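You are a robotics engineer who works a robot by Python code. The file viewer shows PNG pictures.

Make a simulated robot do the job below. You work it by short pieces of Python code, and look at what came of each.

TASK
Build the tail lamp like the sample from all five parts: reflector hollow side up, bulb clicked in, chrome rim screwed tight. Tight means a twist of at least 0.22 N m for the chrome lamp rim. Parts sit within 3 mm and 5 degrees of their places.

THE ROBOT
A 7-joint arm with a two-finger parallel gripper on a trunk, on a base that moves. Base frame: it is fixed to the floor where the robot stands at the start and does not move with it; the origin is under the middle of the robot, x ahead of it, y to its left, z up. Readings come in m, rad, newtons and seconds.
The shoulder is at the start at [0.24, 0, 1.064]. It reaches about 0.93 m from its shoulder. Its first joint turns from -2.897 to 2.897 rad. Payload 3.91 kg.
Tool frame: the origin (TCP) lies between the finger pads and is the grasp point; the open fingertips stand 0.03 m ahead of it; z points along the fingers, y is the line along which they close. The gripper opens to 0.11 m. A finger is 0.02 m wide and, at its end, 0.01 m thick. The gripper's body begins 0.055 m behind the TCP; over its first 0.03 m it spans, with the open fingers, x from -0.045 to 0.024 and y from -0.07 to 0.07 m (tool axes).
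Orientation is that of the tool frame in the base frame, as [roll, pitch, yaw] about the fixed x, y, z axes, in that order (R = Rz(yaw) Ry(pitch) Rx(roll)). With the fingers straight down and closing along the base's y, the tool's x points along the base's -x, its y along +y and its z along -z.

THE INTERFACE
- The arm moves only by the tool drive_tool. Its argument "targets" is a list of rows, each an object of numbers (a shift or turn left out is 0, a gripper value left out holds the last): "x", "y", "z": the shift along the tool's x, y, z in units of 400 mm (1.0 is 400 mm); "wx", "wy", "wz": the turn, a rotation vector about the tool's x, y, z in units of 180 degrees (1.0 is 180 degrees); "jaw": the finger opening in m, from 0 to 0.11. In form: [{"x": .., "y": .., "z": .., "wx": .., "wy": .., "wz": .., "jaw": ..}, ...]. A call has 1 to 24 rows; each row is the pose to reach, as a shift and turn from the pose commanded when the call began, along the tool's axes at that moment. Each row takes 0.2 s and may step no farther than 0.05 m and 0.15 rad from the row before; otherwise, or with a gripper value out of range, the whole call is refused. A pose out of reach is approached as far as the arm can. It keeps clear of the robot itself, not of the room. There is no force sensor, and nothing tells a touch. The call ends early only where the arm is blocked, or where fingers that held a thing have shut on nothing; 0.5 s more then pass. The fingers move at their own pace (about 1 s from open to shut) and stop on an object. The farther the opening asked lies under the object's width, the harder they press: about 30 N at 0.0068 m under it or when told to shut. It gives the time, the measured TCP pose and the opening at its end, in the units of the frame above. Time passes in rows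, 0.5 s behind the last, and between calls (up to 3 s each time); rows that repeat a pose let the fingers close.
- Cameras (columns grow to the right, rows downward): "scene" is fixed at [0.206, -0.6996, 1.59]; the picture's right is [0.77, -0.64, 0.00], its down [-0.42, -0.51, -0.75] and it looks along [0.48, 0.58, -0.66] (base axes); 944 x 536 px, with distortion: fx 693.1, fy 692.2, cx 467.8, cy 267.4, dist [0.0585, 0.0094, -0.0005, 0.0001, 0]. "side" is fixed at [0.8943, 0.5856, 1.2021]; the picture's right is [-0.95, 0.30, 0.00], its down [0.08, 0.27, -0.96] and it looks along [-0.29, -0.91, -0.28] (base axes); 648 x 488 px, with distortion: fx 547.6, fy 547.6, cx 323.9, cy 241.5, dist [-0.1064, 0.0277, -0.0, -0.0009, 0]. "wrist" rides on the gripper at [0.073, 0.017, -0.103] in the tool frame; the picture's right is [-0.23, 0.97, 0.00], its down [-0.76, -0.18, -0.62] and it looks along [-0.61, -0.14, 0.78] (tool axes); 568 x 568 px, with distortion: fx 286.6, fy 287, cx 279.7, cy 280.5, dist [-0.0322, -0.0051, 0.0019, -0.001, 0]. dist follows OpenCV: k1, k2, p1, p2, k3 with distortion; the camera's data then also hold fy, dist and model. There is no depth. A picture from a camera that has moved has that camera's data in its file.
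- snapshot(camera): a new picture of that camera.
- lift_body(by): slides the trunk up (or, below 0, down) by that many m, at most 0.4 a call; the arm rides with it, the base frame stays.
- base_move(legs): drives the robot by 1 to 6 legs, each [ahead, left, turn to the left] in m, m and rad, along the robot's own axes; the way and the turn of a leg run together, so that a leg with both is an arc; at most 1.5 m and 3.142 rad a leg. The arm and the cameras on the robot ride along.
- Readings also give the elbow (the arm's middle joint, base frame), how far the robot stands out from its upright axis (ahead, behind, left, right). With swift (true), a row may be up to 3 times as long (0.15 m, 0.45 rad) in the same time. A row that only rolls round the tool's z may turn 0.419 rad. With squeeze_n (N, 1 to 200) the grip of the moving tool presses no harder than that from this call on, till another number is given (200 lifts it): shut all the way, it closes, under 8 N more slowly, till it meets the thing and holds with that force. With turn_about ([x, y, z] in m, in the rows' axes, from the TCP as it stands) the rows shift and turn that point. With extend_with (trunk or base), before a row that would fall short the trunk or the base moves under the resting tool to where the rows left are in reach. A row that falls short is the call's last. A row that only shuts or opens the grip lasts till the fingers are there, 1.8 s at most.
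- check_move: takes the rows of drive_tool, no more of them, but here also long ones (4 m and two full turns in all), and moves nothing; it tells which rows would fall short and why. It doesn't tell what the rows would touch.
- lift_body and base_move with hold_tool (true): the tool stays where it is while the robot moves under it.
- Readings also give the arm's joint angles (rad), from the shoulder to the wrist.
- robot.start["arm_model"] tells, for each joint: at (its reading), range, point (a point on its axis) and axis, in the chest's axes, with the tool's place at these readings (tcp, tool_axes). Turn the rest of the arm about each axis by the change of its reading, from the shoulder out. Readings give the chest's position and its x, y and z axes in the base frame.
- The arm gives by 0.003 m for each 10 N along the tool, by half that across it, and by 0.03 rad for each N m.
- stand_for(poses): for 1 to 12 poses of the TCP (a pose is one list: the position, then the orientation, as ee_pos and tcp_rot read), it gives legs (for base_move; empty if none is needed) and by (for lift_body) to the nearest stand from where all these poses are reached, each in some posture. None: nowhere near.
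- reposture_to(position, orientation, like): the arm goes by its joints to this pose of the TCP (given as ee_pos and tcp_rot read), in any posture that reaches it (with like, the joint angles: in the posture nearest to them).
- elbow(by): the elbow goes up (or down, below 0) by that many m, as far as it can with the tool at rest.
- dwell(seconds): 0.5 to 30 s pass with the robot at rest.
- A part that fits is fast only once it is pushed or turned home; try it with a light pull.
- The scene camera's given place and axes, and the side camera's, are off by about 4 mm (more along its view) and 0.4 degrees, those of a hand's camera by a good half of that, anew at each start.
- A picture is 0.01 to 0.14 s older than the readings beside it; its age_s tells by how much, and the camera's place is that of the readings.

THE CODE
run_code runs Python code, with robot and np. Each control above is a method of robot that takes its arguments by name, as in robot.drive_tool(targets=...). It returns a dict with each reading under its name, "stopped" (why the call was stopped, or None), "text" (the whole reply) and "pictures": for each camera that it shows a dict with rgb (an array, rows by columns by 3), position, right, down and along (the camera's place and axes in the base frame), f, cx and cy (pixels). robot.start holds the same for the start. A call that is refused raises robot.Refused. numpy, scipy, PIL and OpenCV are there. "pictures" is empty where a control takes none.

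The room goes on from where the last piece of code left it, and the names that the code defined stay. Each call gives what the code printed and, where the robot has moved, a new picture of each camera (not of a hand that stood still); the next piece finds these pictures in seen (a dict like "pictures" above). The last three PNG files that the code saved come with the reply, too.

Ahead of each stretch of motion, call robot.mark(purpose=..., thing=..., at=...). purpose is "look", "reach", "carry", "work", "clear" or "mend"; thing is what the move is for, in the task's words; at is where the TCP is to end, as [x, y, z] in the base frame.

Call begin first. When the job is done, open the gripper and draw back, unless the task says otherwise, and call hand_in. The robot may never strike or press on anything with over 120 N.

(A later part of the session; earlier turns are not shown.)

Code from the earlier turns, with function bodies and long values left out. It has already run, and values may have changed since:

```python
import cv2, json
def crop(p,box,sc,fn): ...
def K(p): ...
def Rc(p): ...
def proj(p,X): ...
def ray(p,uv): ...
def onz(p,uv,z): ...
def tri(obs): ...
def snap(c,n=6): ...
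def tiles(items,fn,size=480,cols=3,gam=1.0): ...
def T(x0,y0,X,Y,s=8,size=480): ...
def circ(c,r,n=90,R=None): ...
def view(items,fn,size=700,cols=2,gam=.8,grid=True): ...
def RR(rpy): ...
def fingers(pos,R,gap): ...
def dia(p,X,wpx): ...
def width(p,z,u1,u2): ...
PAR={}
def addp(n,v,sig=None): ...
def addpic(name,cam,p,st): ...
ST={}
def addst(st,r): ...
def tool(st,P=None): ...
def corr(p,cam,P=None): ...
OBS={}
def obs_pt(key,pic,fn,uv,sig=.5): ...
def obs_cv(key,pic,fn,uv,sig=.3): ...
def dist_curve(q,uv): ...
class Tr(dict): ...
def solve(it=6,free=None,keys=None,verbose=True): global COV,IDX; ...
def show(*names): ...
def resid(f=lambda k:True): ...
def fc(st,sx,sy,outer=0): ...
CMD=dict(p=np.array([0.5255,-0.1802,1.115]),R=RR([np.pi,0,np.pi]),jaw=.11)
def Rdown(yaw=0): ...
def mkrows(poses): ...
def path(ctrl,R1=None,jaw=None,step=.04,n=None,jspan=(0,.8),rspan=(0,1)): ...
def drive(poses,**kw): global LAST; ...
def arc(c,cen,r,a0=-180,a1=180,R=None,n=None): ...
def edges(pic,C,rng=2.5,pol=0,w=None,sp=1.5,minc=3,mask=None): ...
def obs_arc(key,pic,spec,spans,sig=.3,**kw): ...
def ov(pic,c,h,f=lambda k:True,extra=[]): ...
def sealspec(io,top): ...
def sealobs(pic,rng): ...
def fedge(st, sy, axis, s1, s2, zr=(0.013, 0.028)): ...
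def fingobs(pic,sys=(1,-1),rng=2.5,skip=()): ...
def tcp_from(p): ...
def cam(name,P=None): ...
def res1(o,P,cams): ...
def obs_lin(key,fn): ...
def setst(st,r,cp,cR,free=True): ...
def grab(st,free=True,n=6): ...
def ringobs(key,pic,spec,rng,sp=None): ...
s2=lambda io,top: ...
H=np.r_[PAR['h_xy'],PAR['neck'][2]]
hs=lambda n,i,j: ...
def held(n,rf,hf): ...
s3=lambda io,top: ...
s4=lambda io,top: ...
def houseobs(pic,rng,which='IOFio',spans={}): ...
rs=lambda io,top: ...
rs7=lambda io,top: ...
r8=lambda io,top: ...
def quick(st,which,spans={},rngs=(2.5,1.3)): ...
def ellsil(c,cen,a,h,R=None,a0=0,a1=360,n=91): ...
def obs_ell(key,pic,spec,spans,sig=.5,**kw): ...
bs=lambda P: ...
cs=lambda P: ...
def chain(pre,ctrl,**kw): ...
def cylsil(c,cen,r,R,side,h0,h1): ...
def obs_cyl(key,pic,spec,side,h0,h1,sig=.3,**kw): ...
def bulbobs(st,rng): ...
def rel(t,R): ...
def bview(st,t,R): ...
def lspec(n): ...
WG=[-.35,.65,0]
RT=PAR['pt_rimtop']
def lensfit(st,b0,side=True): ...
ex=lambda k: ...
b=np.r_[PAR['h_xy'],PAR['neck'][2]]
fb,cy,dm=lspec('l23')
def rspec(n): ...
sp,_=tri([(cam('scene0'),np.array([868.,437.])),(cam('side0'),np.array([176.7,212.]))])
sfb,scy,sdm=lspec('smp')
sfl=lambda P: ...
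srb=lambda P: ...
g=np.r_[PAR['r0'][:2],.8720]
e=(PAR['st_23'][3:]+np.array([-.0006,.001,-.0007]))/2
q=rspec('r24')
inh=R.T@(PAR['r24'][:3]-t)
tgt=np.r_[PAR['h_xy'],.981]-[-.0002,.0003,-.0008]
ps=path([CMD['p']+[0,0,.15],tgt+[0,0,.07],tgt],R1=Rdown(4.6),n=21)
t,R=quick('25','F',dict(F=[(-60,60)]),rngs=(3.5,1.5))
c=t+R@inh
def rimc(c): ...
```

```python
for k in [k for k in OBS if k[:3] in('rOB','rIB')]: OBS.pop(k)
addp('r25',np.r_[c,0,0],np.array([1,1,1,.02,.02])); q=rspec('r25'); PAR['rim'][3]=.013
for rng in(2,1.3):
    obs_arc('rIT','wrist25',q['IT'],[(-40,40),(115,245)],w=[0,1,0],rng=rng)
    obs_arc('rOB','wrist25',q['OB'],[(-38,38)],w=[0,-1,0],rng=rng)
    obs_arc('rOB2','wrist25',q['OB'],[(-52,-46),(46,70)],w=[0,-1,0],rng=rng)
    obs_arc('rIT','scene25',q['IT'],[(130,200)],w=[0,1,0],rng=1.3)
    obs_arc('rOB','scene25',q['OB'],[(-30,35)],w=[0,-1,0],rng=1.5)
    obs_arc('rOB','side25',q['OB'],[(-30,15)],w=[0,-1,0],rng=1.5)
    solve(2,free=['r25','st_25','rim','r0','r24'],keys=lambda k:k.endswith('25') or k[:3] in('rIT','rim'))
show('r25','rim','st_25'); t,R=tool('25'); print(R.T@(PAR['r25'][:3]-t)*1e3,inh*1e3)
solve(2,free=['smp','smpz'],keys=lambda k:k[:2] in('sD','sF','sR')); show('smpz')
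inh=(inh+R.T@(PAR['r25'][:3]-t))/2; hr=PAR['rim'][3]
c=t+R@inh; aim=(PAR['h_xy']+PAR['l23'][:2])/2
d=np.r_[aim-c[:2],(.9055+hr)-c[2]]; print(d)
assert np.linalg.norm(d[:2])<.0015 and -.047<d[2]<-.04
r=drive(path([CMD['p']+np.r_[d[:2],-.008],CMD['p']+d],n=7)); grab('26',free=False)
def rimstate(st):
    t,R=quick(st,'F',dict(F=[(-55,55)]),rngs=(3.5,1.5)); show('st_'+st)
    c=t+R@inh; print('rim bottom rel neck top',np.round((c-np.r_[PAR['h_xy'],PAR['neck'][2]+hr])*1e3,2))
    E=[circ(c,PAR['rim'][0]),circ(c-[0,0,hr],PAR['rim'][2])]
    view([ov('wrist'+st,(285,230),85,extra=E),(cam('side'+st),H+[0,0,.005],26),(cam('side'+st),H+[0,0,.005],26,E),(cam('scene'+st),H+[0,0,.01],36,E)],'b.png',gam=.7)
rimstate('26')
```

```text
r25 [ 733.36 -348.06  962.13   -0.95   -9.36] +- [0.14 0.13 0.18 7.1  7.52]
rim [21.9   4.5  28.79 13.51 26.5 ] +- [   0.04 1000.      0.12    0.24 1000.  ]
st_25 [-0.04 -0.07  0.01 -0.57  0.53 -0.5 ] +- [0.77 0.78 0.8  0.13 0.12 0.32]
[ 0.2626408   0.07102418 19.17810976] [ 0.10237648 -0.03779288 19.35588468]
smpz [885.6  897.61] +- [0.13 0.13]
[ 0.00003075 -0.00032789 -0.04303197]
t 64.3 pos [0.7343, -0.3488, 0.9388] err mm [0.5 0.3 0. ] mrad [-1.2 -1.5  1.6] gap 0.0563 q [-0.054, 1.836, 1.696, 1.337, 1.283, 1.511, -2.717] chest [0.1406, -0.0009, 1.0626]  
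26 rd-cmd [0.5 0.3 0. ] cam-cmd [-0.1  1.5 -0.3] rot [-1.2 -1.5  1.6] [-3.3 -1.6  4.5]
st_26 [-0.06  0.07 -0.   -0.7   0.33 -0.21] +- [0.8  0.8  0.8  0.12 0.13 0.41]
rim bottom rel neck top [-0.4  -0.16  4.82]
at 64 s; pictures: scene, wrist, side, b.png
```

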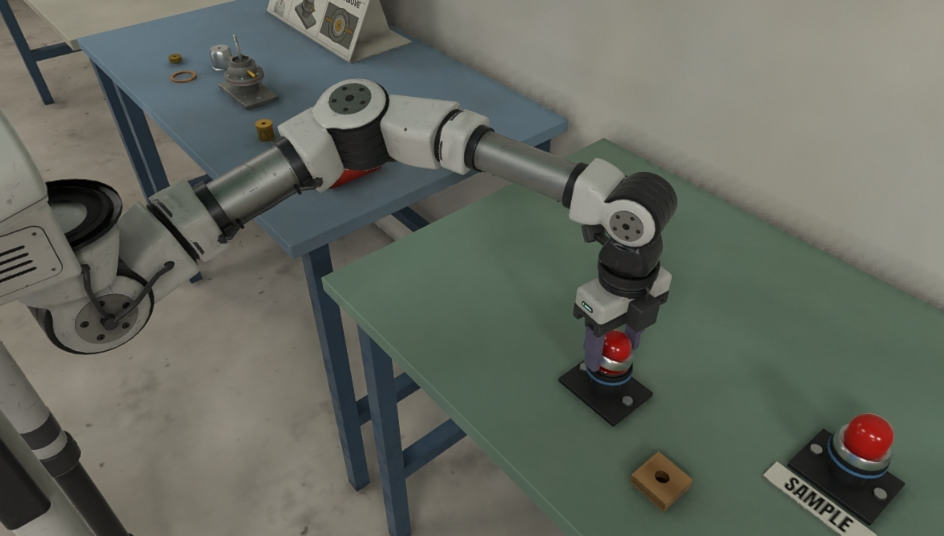

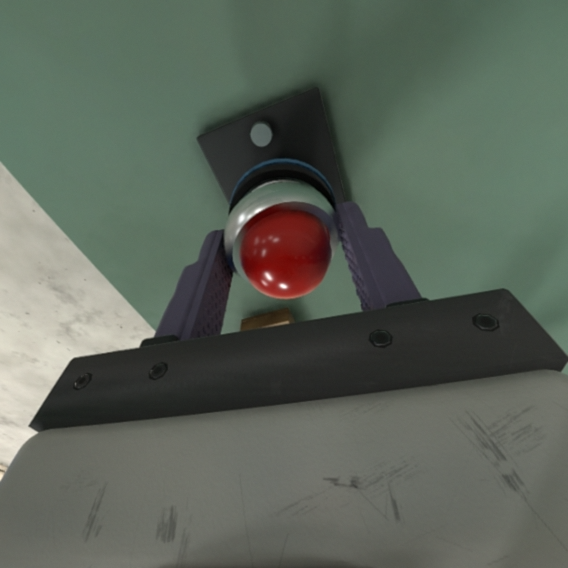

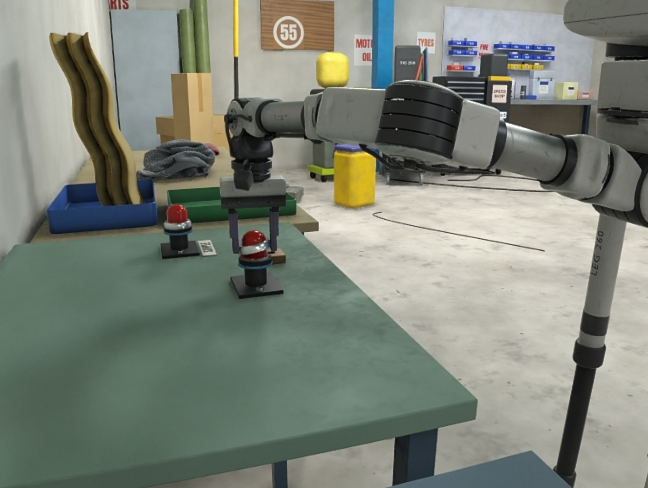

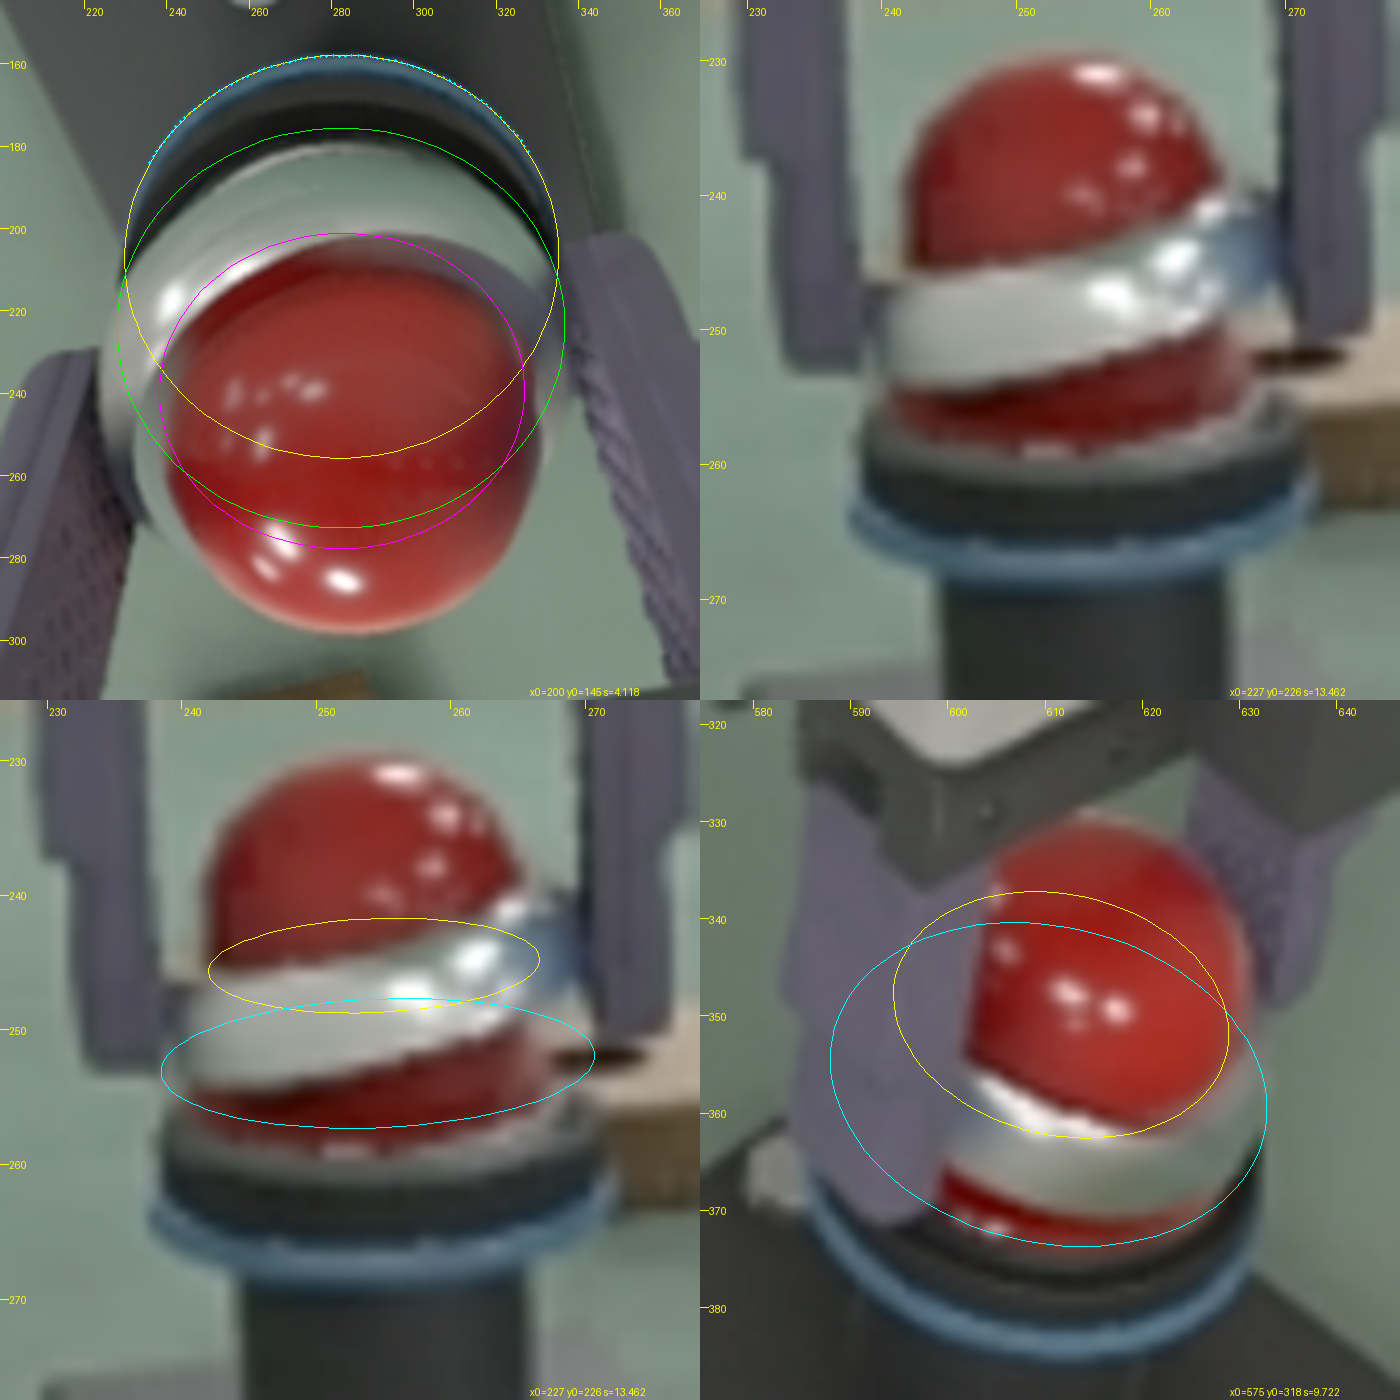

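```python
robot.mark(purpose="mend",thing="chrome rim",at=CMD['p'].tolist())
r=drive([(CMD['p'],CMD['R'],.068)])
grab('27'); rimstate('27')
```

```text
t 65.3 pos [0.7342, -0.3488, 0.9388] err mm [0.4 0.3 0. ] mrad [-1.2 -1.5  1.6] gap 0.0682 q [-0.054, 1.836, 1.696, 1.337, 1.285, 1.511, -2.719] chest [0.1406, -0.0009, 1.0626]  
27 rd-cmd [0.4 0.3 0. ] cam-cmd [-0.2  1.5 -0.4] rot [-1.2 -1.5  1.6] [-3.3 -1.6  4.5]
st_27 [-0.11  0.11 -0.   -0.79  0.28 -0.4 ] +- [0.8  0.8  0.8  0.11 0.11 0.32]
rim bottom rel neck top [-0.5  -0.21  4.63]
at 65 s; pictures: scene, wrist, side, b.png
```

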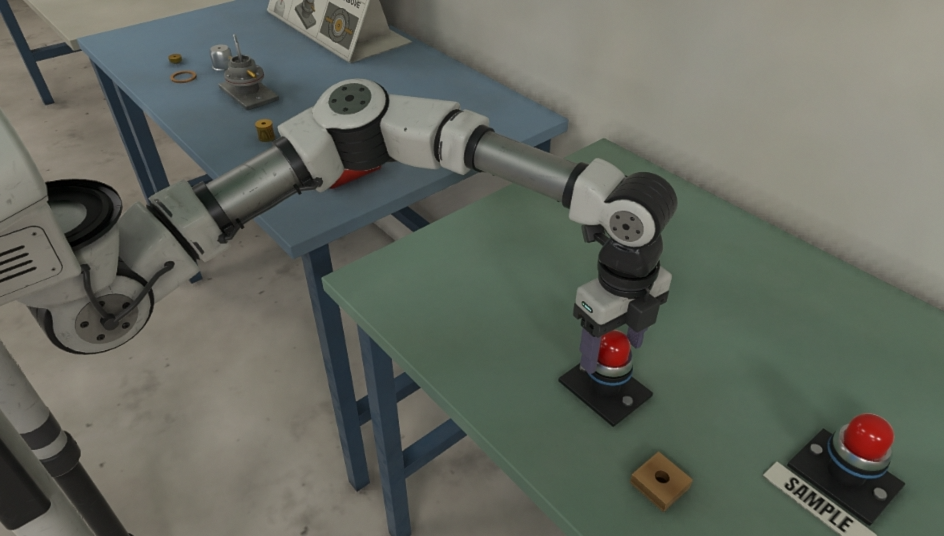

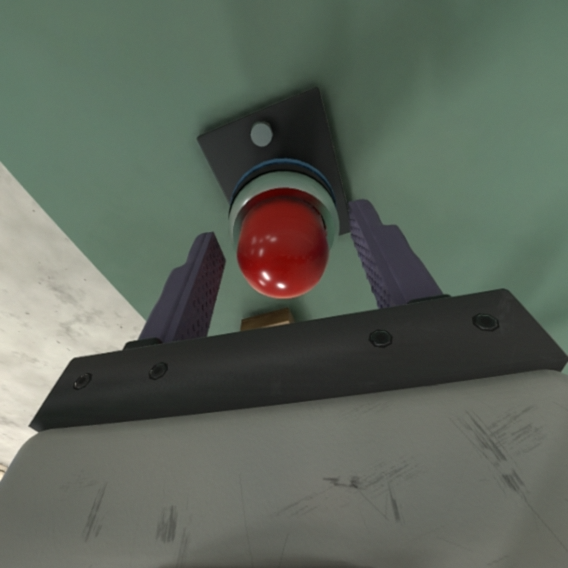

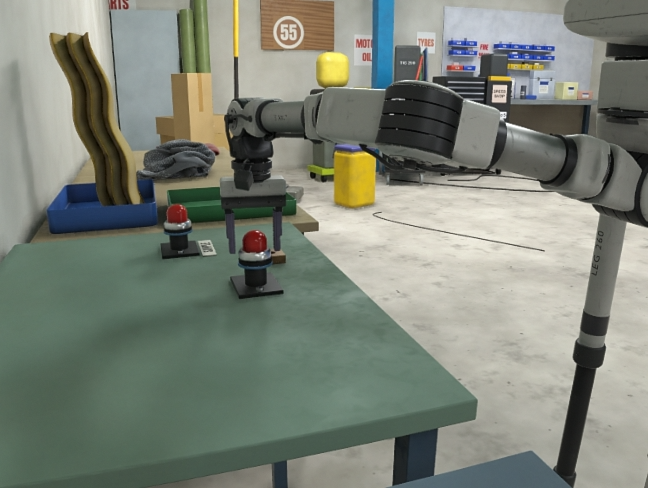

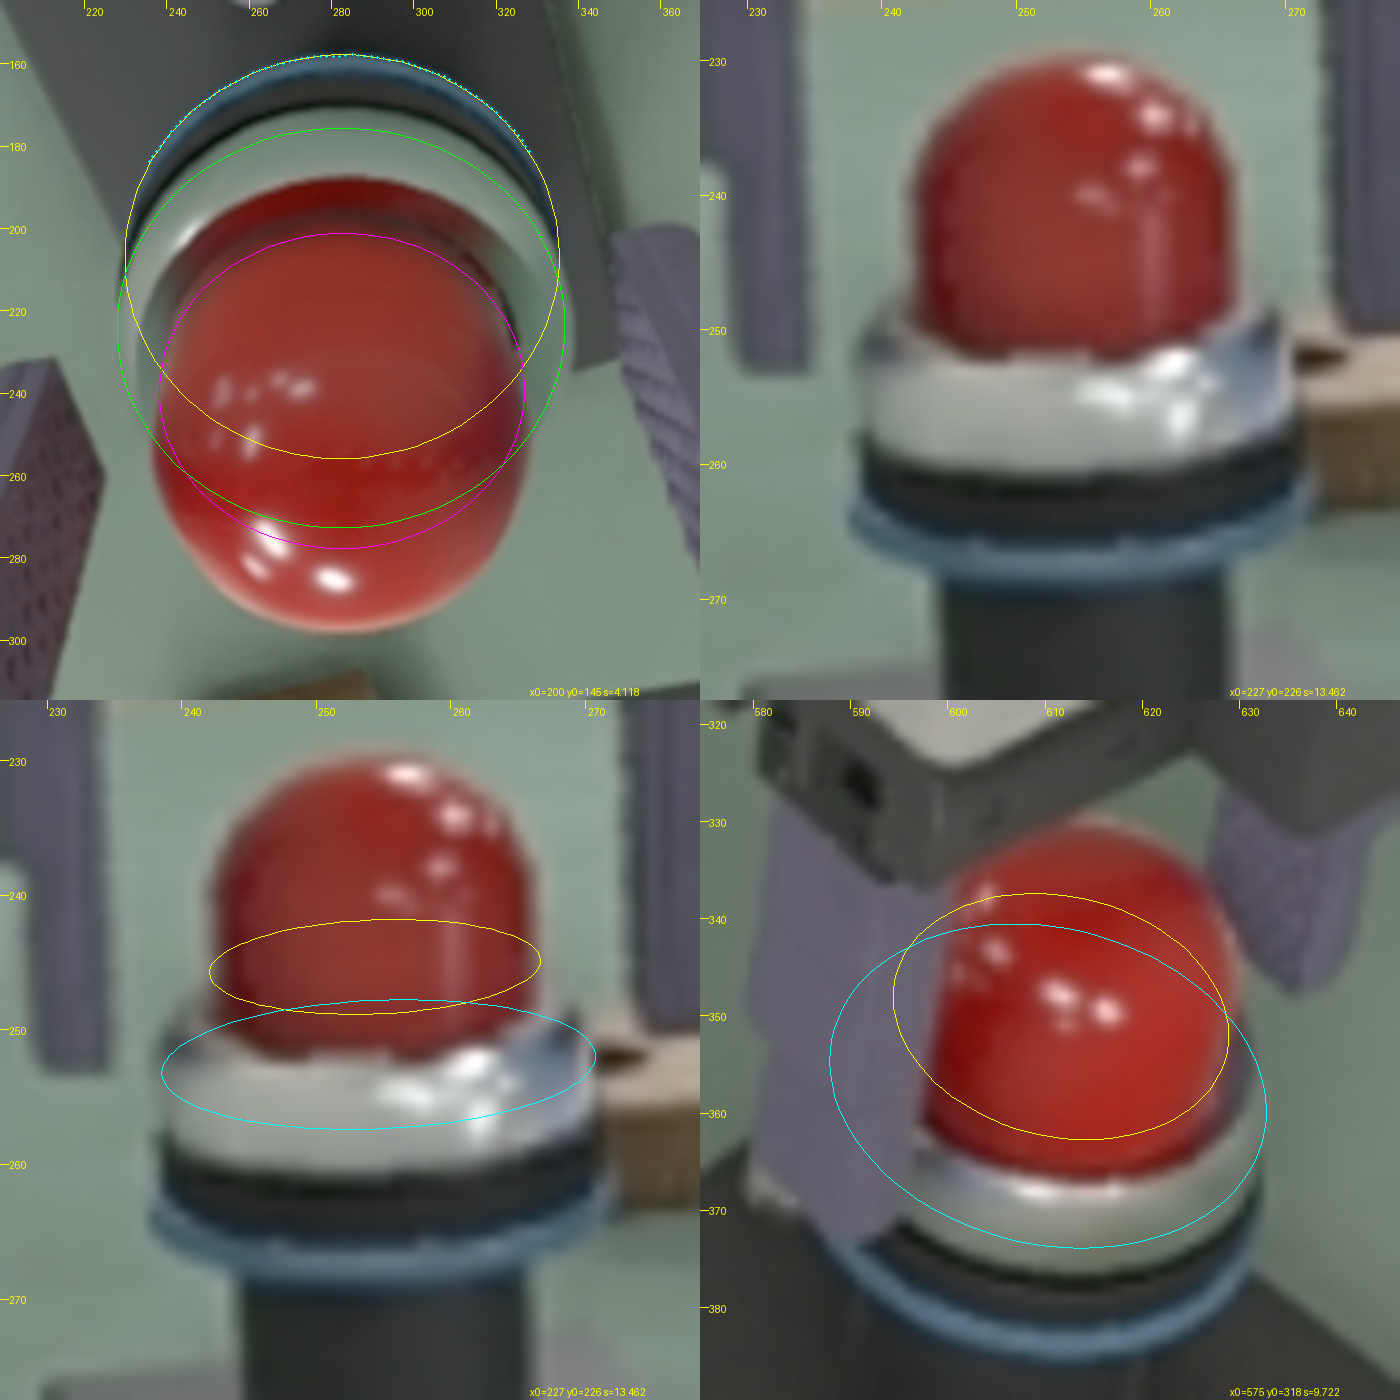

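```python
def fmask(st,pic,m=2.0):
    t,R=tool(st); g=ST[st]['gap']/2; c=cam(pic); Hs=[]
    for s in(1,-1):
        X=t+np.array([[x,s*y,z] for x in(-.0115,.0115) for y in(g,g+.013) for z in(-.05,.03)])@R.T
        if (X.mean(0)-t)[:2]@(c['position']-t)[:2]/np.linalg.norm((c['position']-t)[:2])<-.02: continue
        Hs.append(cv2.convexHull(proj(c,X).astype(np.float32)))
    return lambda p: all(cv2.pointPolygonTest(h,(float(p[0]),float(p[1])),True)<-m for h in Hs)
def rimfit(st,z0,wrist=True):
    n='r'+st; addp(n,np.r_[PAR['h_xy'],z0+hr,0,0],np.array([.001,.001,1,.03,.03])); q=rspec(n)
    for rng in(2,1.2):
        if wrist: obs_arc('rOB','wrist'+st,q['OB'],[(-55,55)],pol=-1,rng=rng)
        for c in['scene','side']: obs_arc('rOB',c+st,q['OB'],[(-70,70)],pol=-1,rng=rng,mask=fmask(st,c+st))
        solve(2,free=[n,'st_'+st],keys=lambda k:k.endswith(st))
    show(n); print('rim lower edge over flange underside: %.2f mm (sample %.2f)'%((PAR[n][2]-hr-PAR['flange'][2])*1e3,(PAR['smpz'][1]-PAR['smpz'][0])*1e3),' TCP over rim edge %.2f'%((tool(st)[0][2]-PAR[n][2]+hr)*1e3))
    view([ov('wrist'+st,(285,230),85),ov('side'+st,H+[0,0,.005],26),ov('scene'+st,H+[0,0,.01],36),(cam('side'+st),H+[0,0,.005],26)],'b.png',gam=.7)
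rimfit('27',.899)
```

```text
r27 [ 733.6  -348.49  913.35   -0.31    4.16] +- [ 0.14  0.1   0.16  9.09 11.88]
rim lower edge over flange underside: 14.52 mm (sample 12.01)  TCP over rim edge 38.50
at 65 s; pictures: b.png
```

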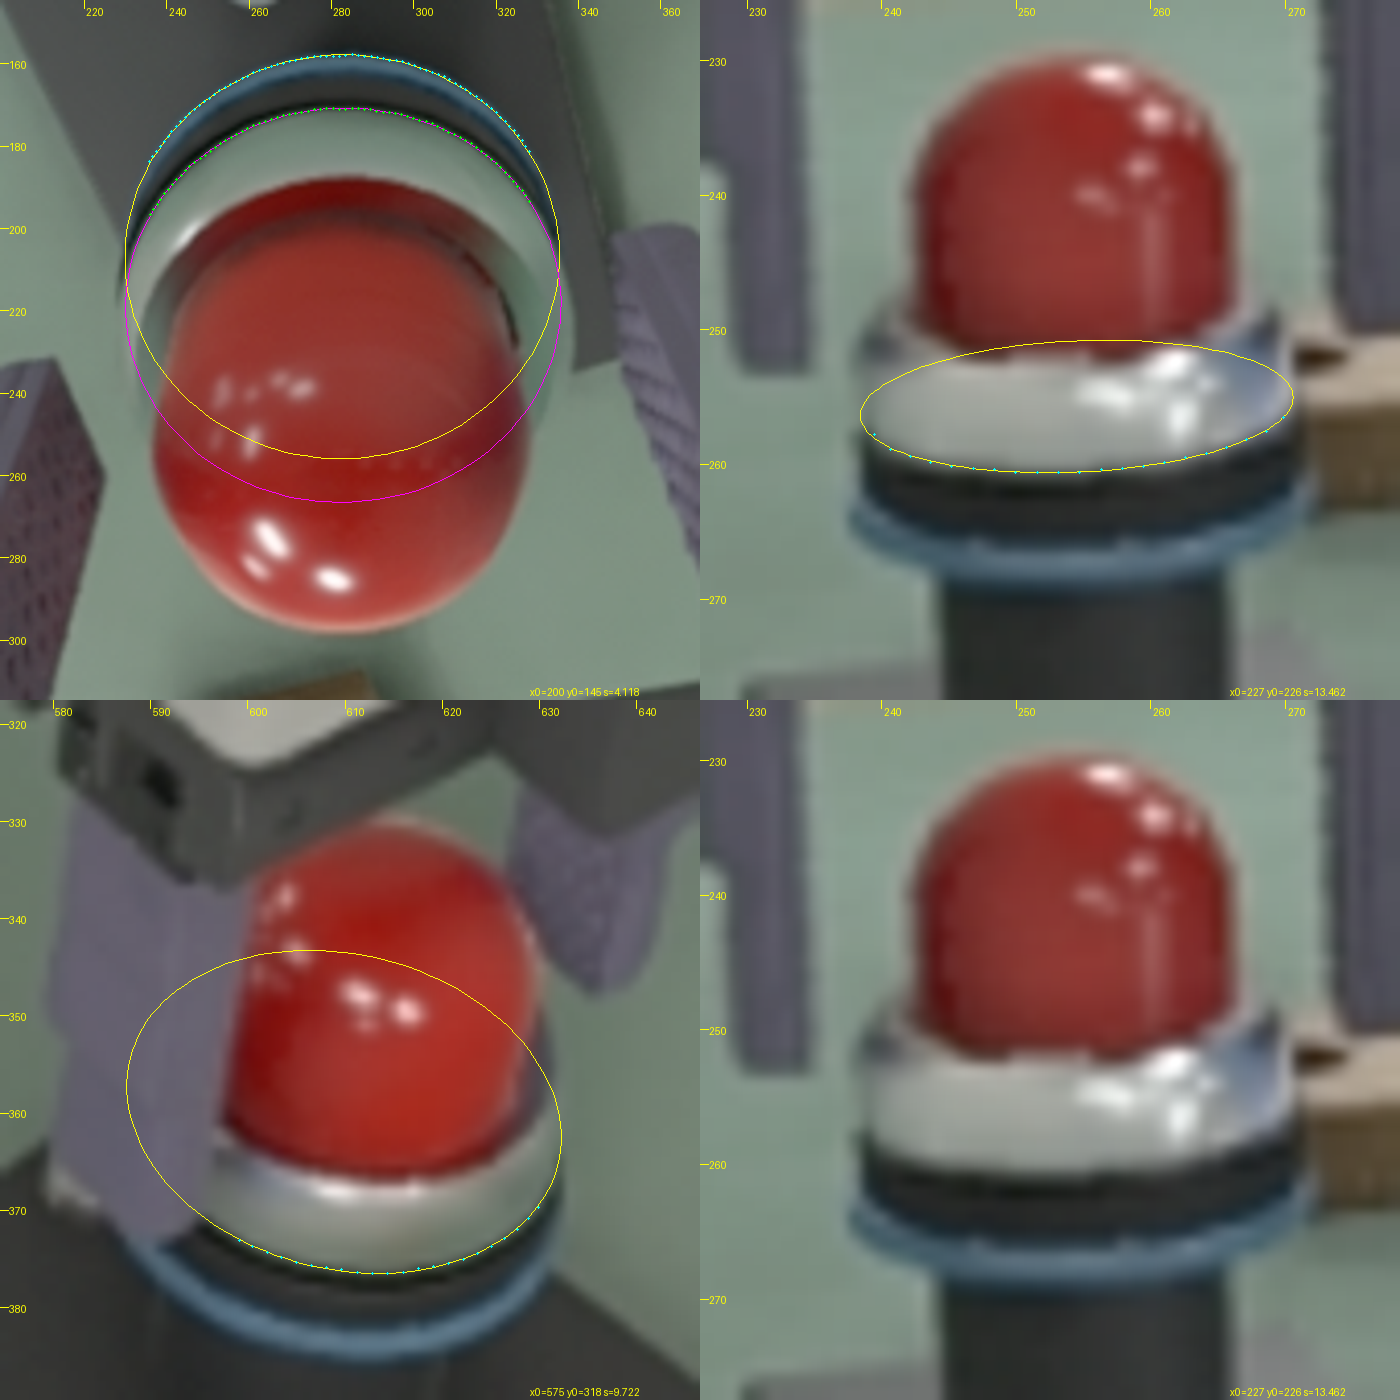

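```python
t,R=tool('27'); g=np.r_[PAR['h_xy'],.9315]; b=CMD['p']+(g-t)*[.7,.7,1]
robot.mark(purpose="mend",thing="chrome rim",at=g.tolist())
ps=path([b],n=2); ps.append((b,CMD['R'],0.))
r=drive(ps,squeeze_n=15)
robot.mark(purpose="work",thing="chrome rim",at=(g-[0,0,.0025]).tolist())
YAW=4.6
def roll(to,dz=0,step=.3,**kw):
    global YAW
    b=CMD['p']+[0,0,dz]; n=int(np.ceil(abs(to-YAW)/step))
    ps=([(b,CMD['R'],None)] if dz else [])+[(b,Rdown(y),None) for y in np.linspace(YAW,to,n+1)[1:]]
    r=drive(ps,**kw); YAW=to; return r
r=roll(2.0,-.0018)
grab('28',free=False); quick('28','F',dict(F=[(-55,55)]),rngs=(3.5,1.5)); show('st_28'); rimfit('28',.899)
```

```text
t 67.3 pos [0.7351, -0.3477, 0.9315] err mm [ 0.9  1.2 -0.4] mrad [-1.1 -0.5  1.6] gap 0.0555 q [-0.054, 1.827, 1.703, 1.339, 1.29, 1.503, -2.717] chest [0.1404, -0.0008, 1.0626]  
t 69.7 pos [0.7336, -0.3482, 0.9308] err mm [-0.6  0.7  0.7] mrad [-6.1 -1.1  3.6] gap 0.0554 q [-0.061, 1.73, 1.58, 1.34, 1.414, 1.592, -0.14] chest [0.1407, -0.001, 1.0626]  
28 rd-cmd [-0.6  0.7  0.7] cam-cmd [-0.1  1.1  0.9] rot [-6.1 -1.1  3.6] [-6.8 -0.3  2.3]
st_28 [-0.06  0.03  0.   -0.42  0.18  0.47] +- [0.8  0.8  0.8  0.11 0.13 0.41]
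r28 [ 733.52 -348.47  912.88   -7.92    1.7 ] +- [ 0.16  0.1   0.24 11.07 15.64]
rim lower edge over flange underside: 14.05 mm (sample 12.01)  TCP over rim edge 31.16
at 70 s; pictures: scene, wrist, side, b.png
```

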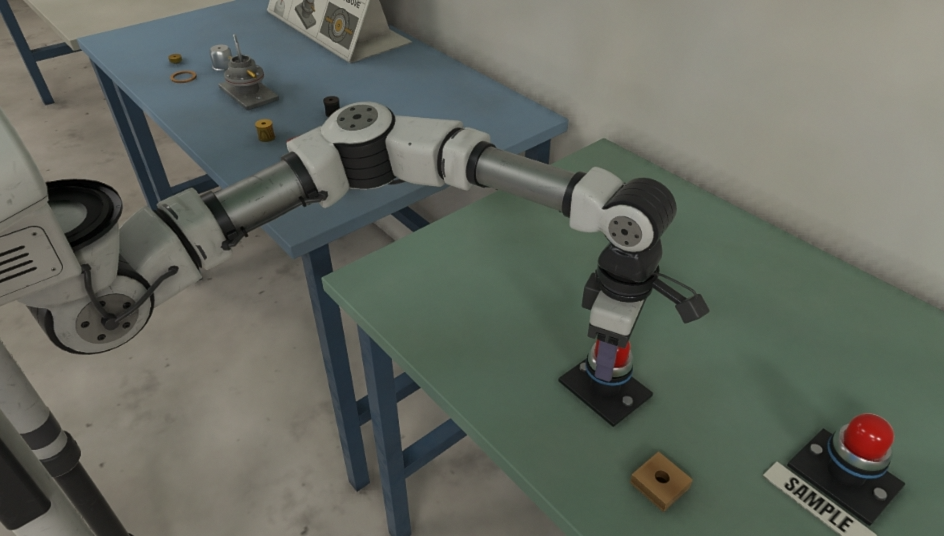

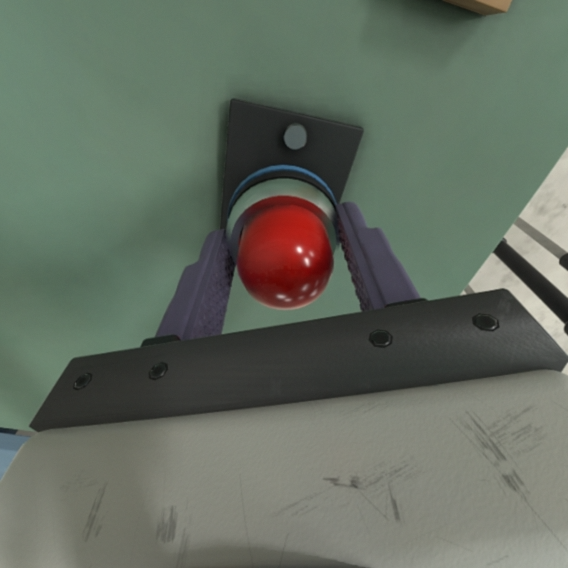

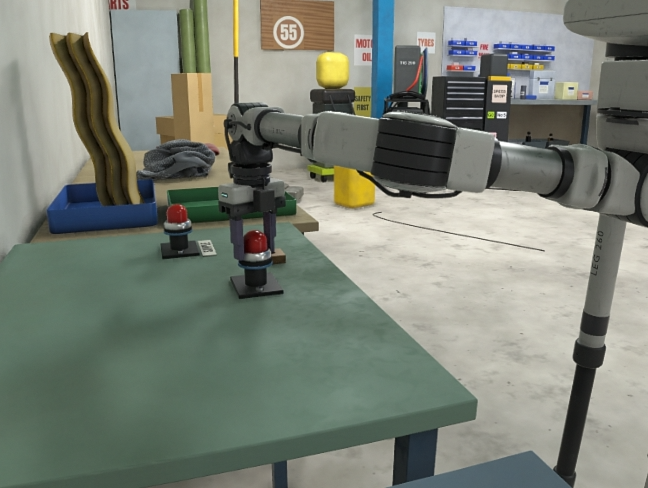

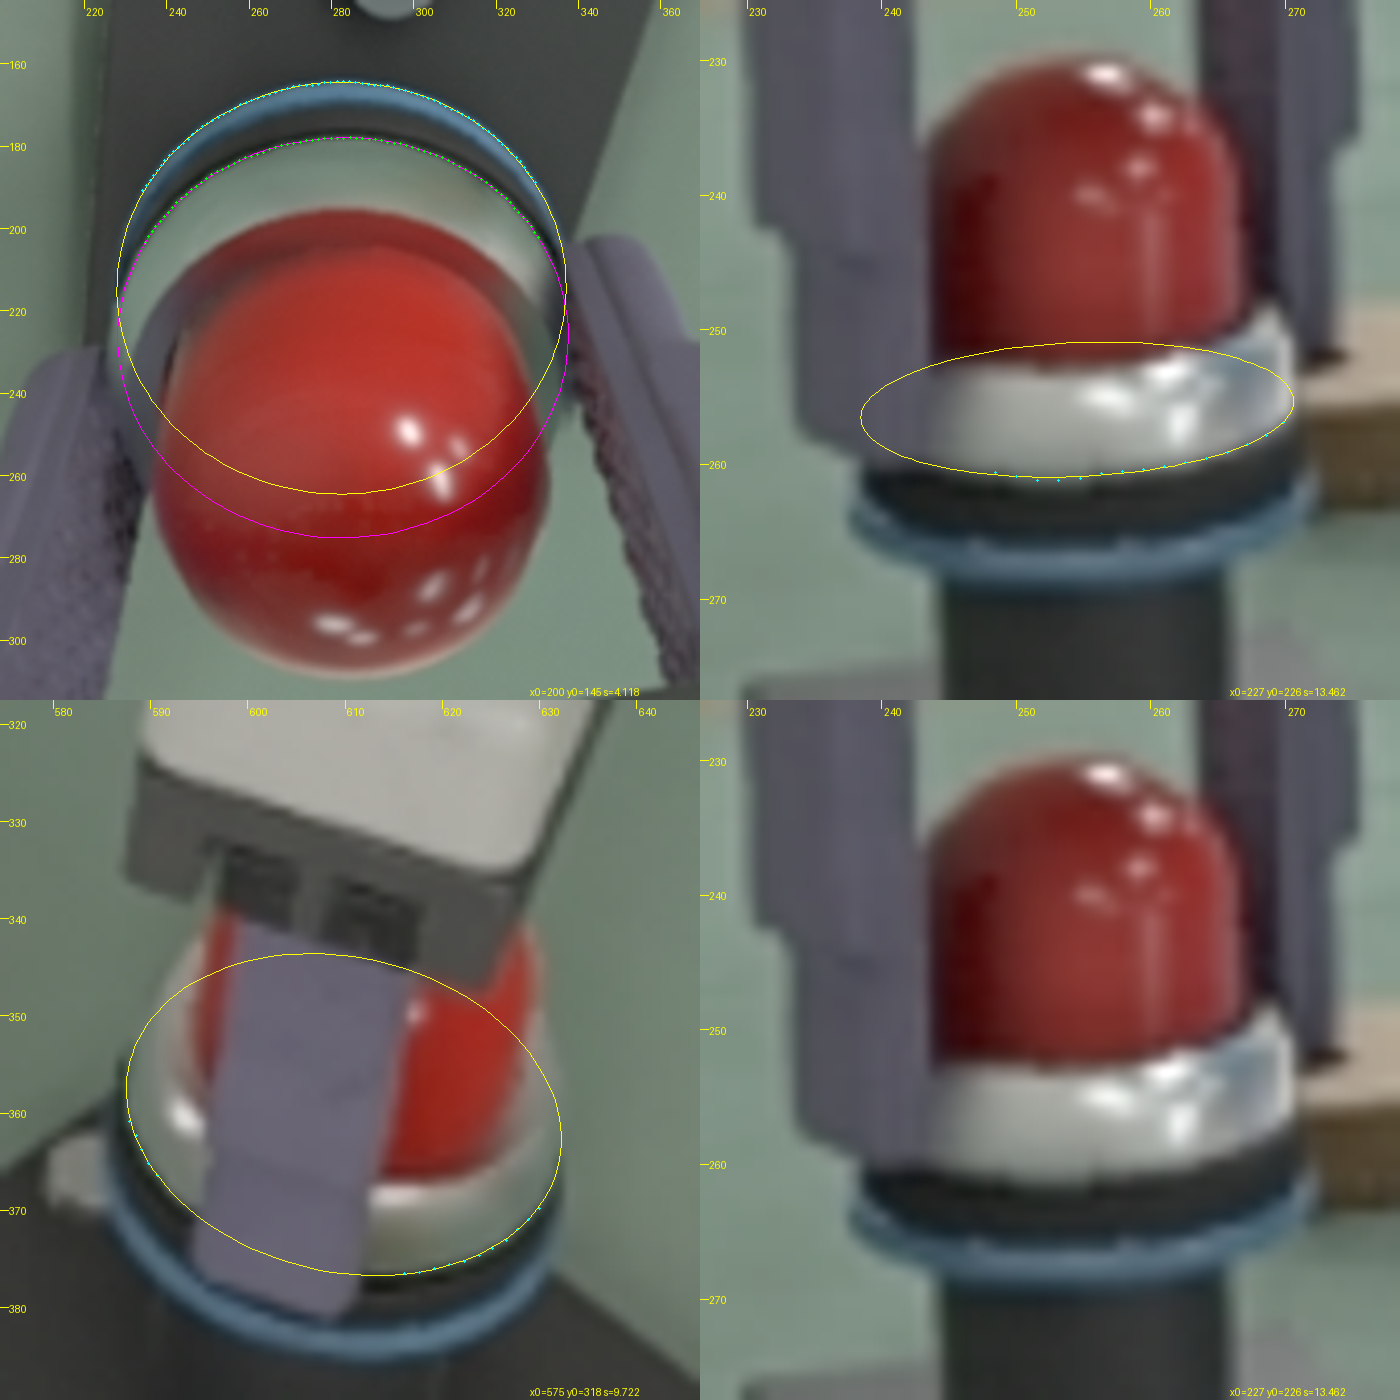

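```python
r=roll(-1.0,-.0007,step=.34)
grab('29',free=False); quick('29','F',dict(F=[(-55,55)]),rngs=(3.5,1.5)); show('st_29'); rimfit('29',.8985)
```

```text
t 72.2 pos [0.7328, -0.3482, 0.9307] err mm [-1.4  0.7  1.3] mrad [ 3.1 -1.1 -6.6] gap 0.0558 q [-0.058, 1.672, 1.51, 1.337, 1.485, 1.656, 2.861] chest [0.1403, -0.0006, 1.0627]  
29 rd-cmd [-1.4  0.7  1.3] cam-cmd [-0.3  0.6 -0.2] rot [ 3.1 -1.1 -6.6] [ 2.8  0.5 -2.9]
st_29 [ 0.   -0.01  0.   -0.92  0.57  0.19] +- [0.8  0.8  0.8  0.11 0.14 0.48]
r29 [ 733.5  -348.44  912.24   -5.6    -0.11] +- [ 0.16  0.11  0.21  9.42 14.71]
rim lower edge over flange underside: 13.41 mm (sample 12.01)  TCP over rim edge 30.90
at 72 s; pictures: scene, wrist, side, b.png
```

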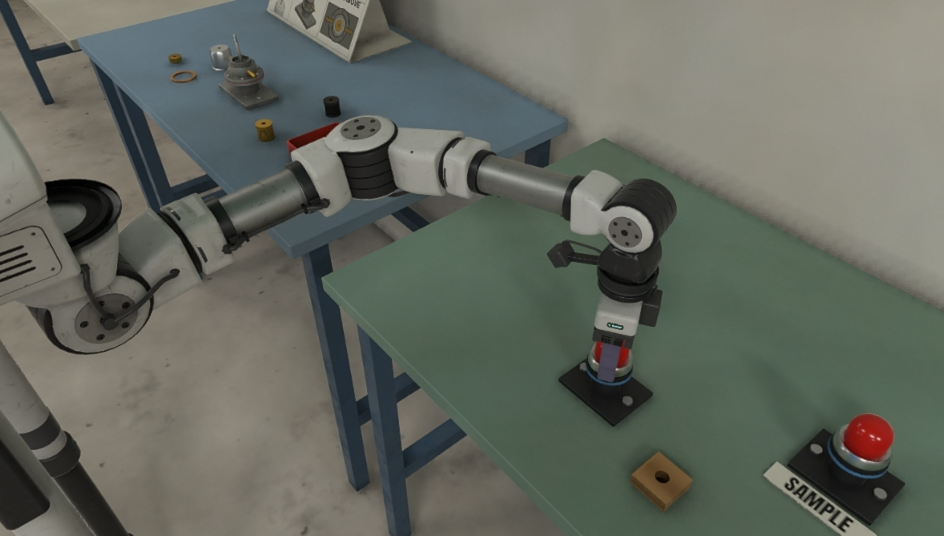

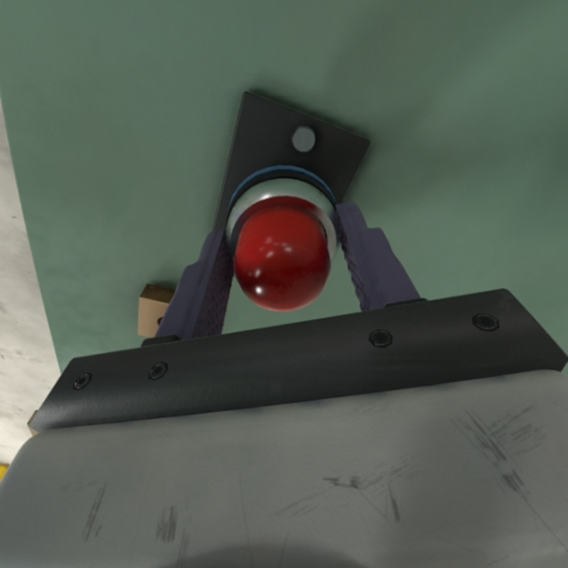

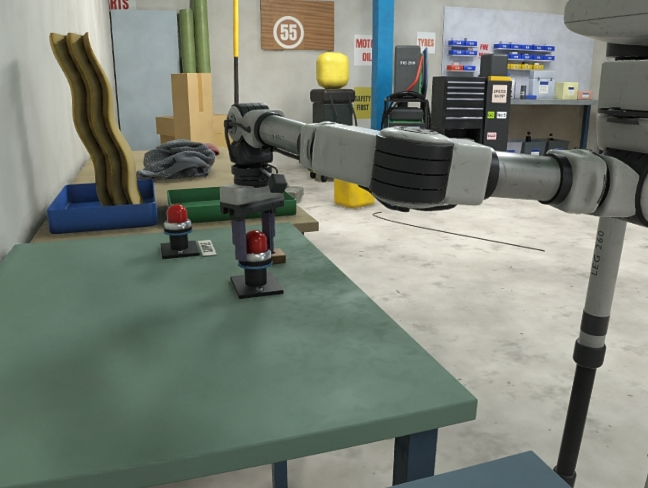

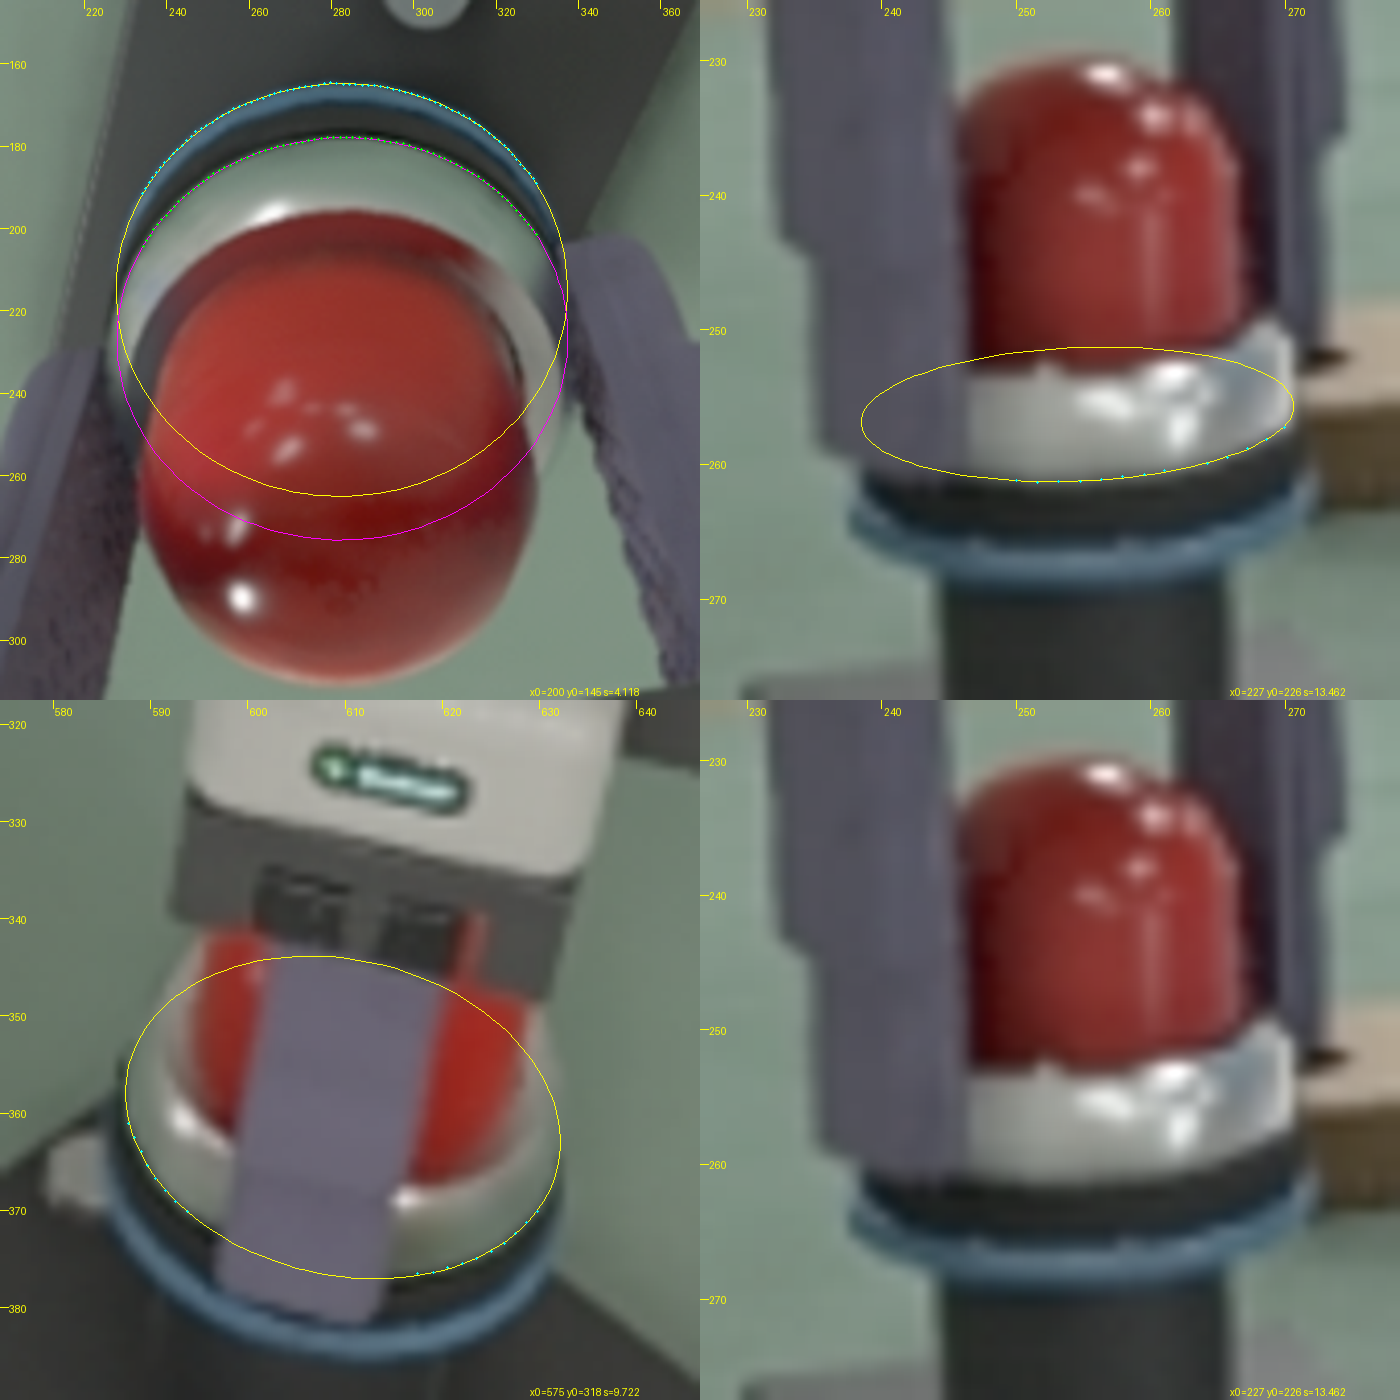

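```python
def regrip(to,z):
    global YAW
    b=np.r_[CMD['p'][:2],z]; n=int(np.ceil(abs(to-YAW)/.41))
    ps=[(b,CMD['R'],None),(b,CMD['R'],.068)] if abs(z-CMD['p'][2])>1e-5 else [(b,CMD['R'],.068)]
    ps+=[(b,Rdown(y),None) for y in np.linspace(YAW,to,n+1)[1:]]+[(b,Rdown(to),0.)]
    r=drive(ps,squeeze_n=15); YAW=to; return r
robot.mark(purpose="work",thing="chrome rim",at=[.7335,-.3485,.929])
r=regrip(4.65,.9305)
assert not r['stopped'] and .054<r['finger_gap']<.058
r=roll(1.55,-.0009,step=.35)
grab('30',free=False); quick('30','F',dict(F=[(-55,55)]),rngs=(3.5,1.5)); show('st_30'); rimfit('30',.898)
```

```text
t 77.4 pos [0.7331, -0.3485, 0.9305] err mm [-1.1  0.4  0. ] mrad [0.  0.6 3.6] gap 0.0568 q [-0.054, 1.82, 1.7, 1.339, 1.297, 1.506, -2.772] chest [0.1406, -0.0009, 1.0626]  
t 79.8 pos [0.734, -0.3487, 0.9281] err mm [-0.2  0.2 -1.5] mrad [-3.  -0.5 -2.4] gap 0.0562 q [-0.061, 1.714, 1.564, 1.339, 1.433, 1.607, 0.314] chest [0.1405, -0.0011, 1.0627]  
30 rd-cmd [-0.2  0.2 -1.5] cam-cmd [-1.1 -0.2 -1. ] rot [-3.  -0.5 -2.4] [ 1.3  0.9 -1.3]
st_30 [ 0.06  0.01  0.   -0.51  0.61 -1.27] +- [0.8  0.8  0.8  0.11 0.13 0.4 ]
r30 [ 733.54 -348.6   911.81   -3.99    6.3 ] +- [ 0.16  0.1   0.21 10.61 12.67]
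rim lower edge over flange underside: 12.98 mm (sample 12.01)  TCP over rim edge 30.08
at 80 s; pictures: scene, wrist, side, b.png
```

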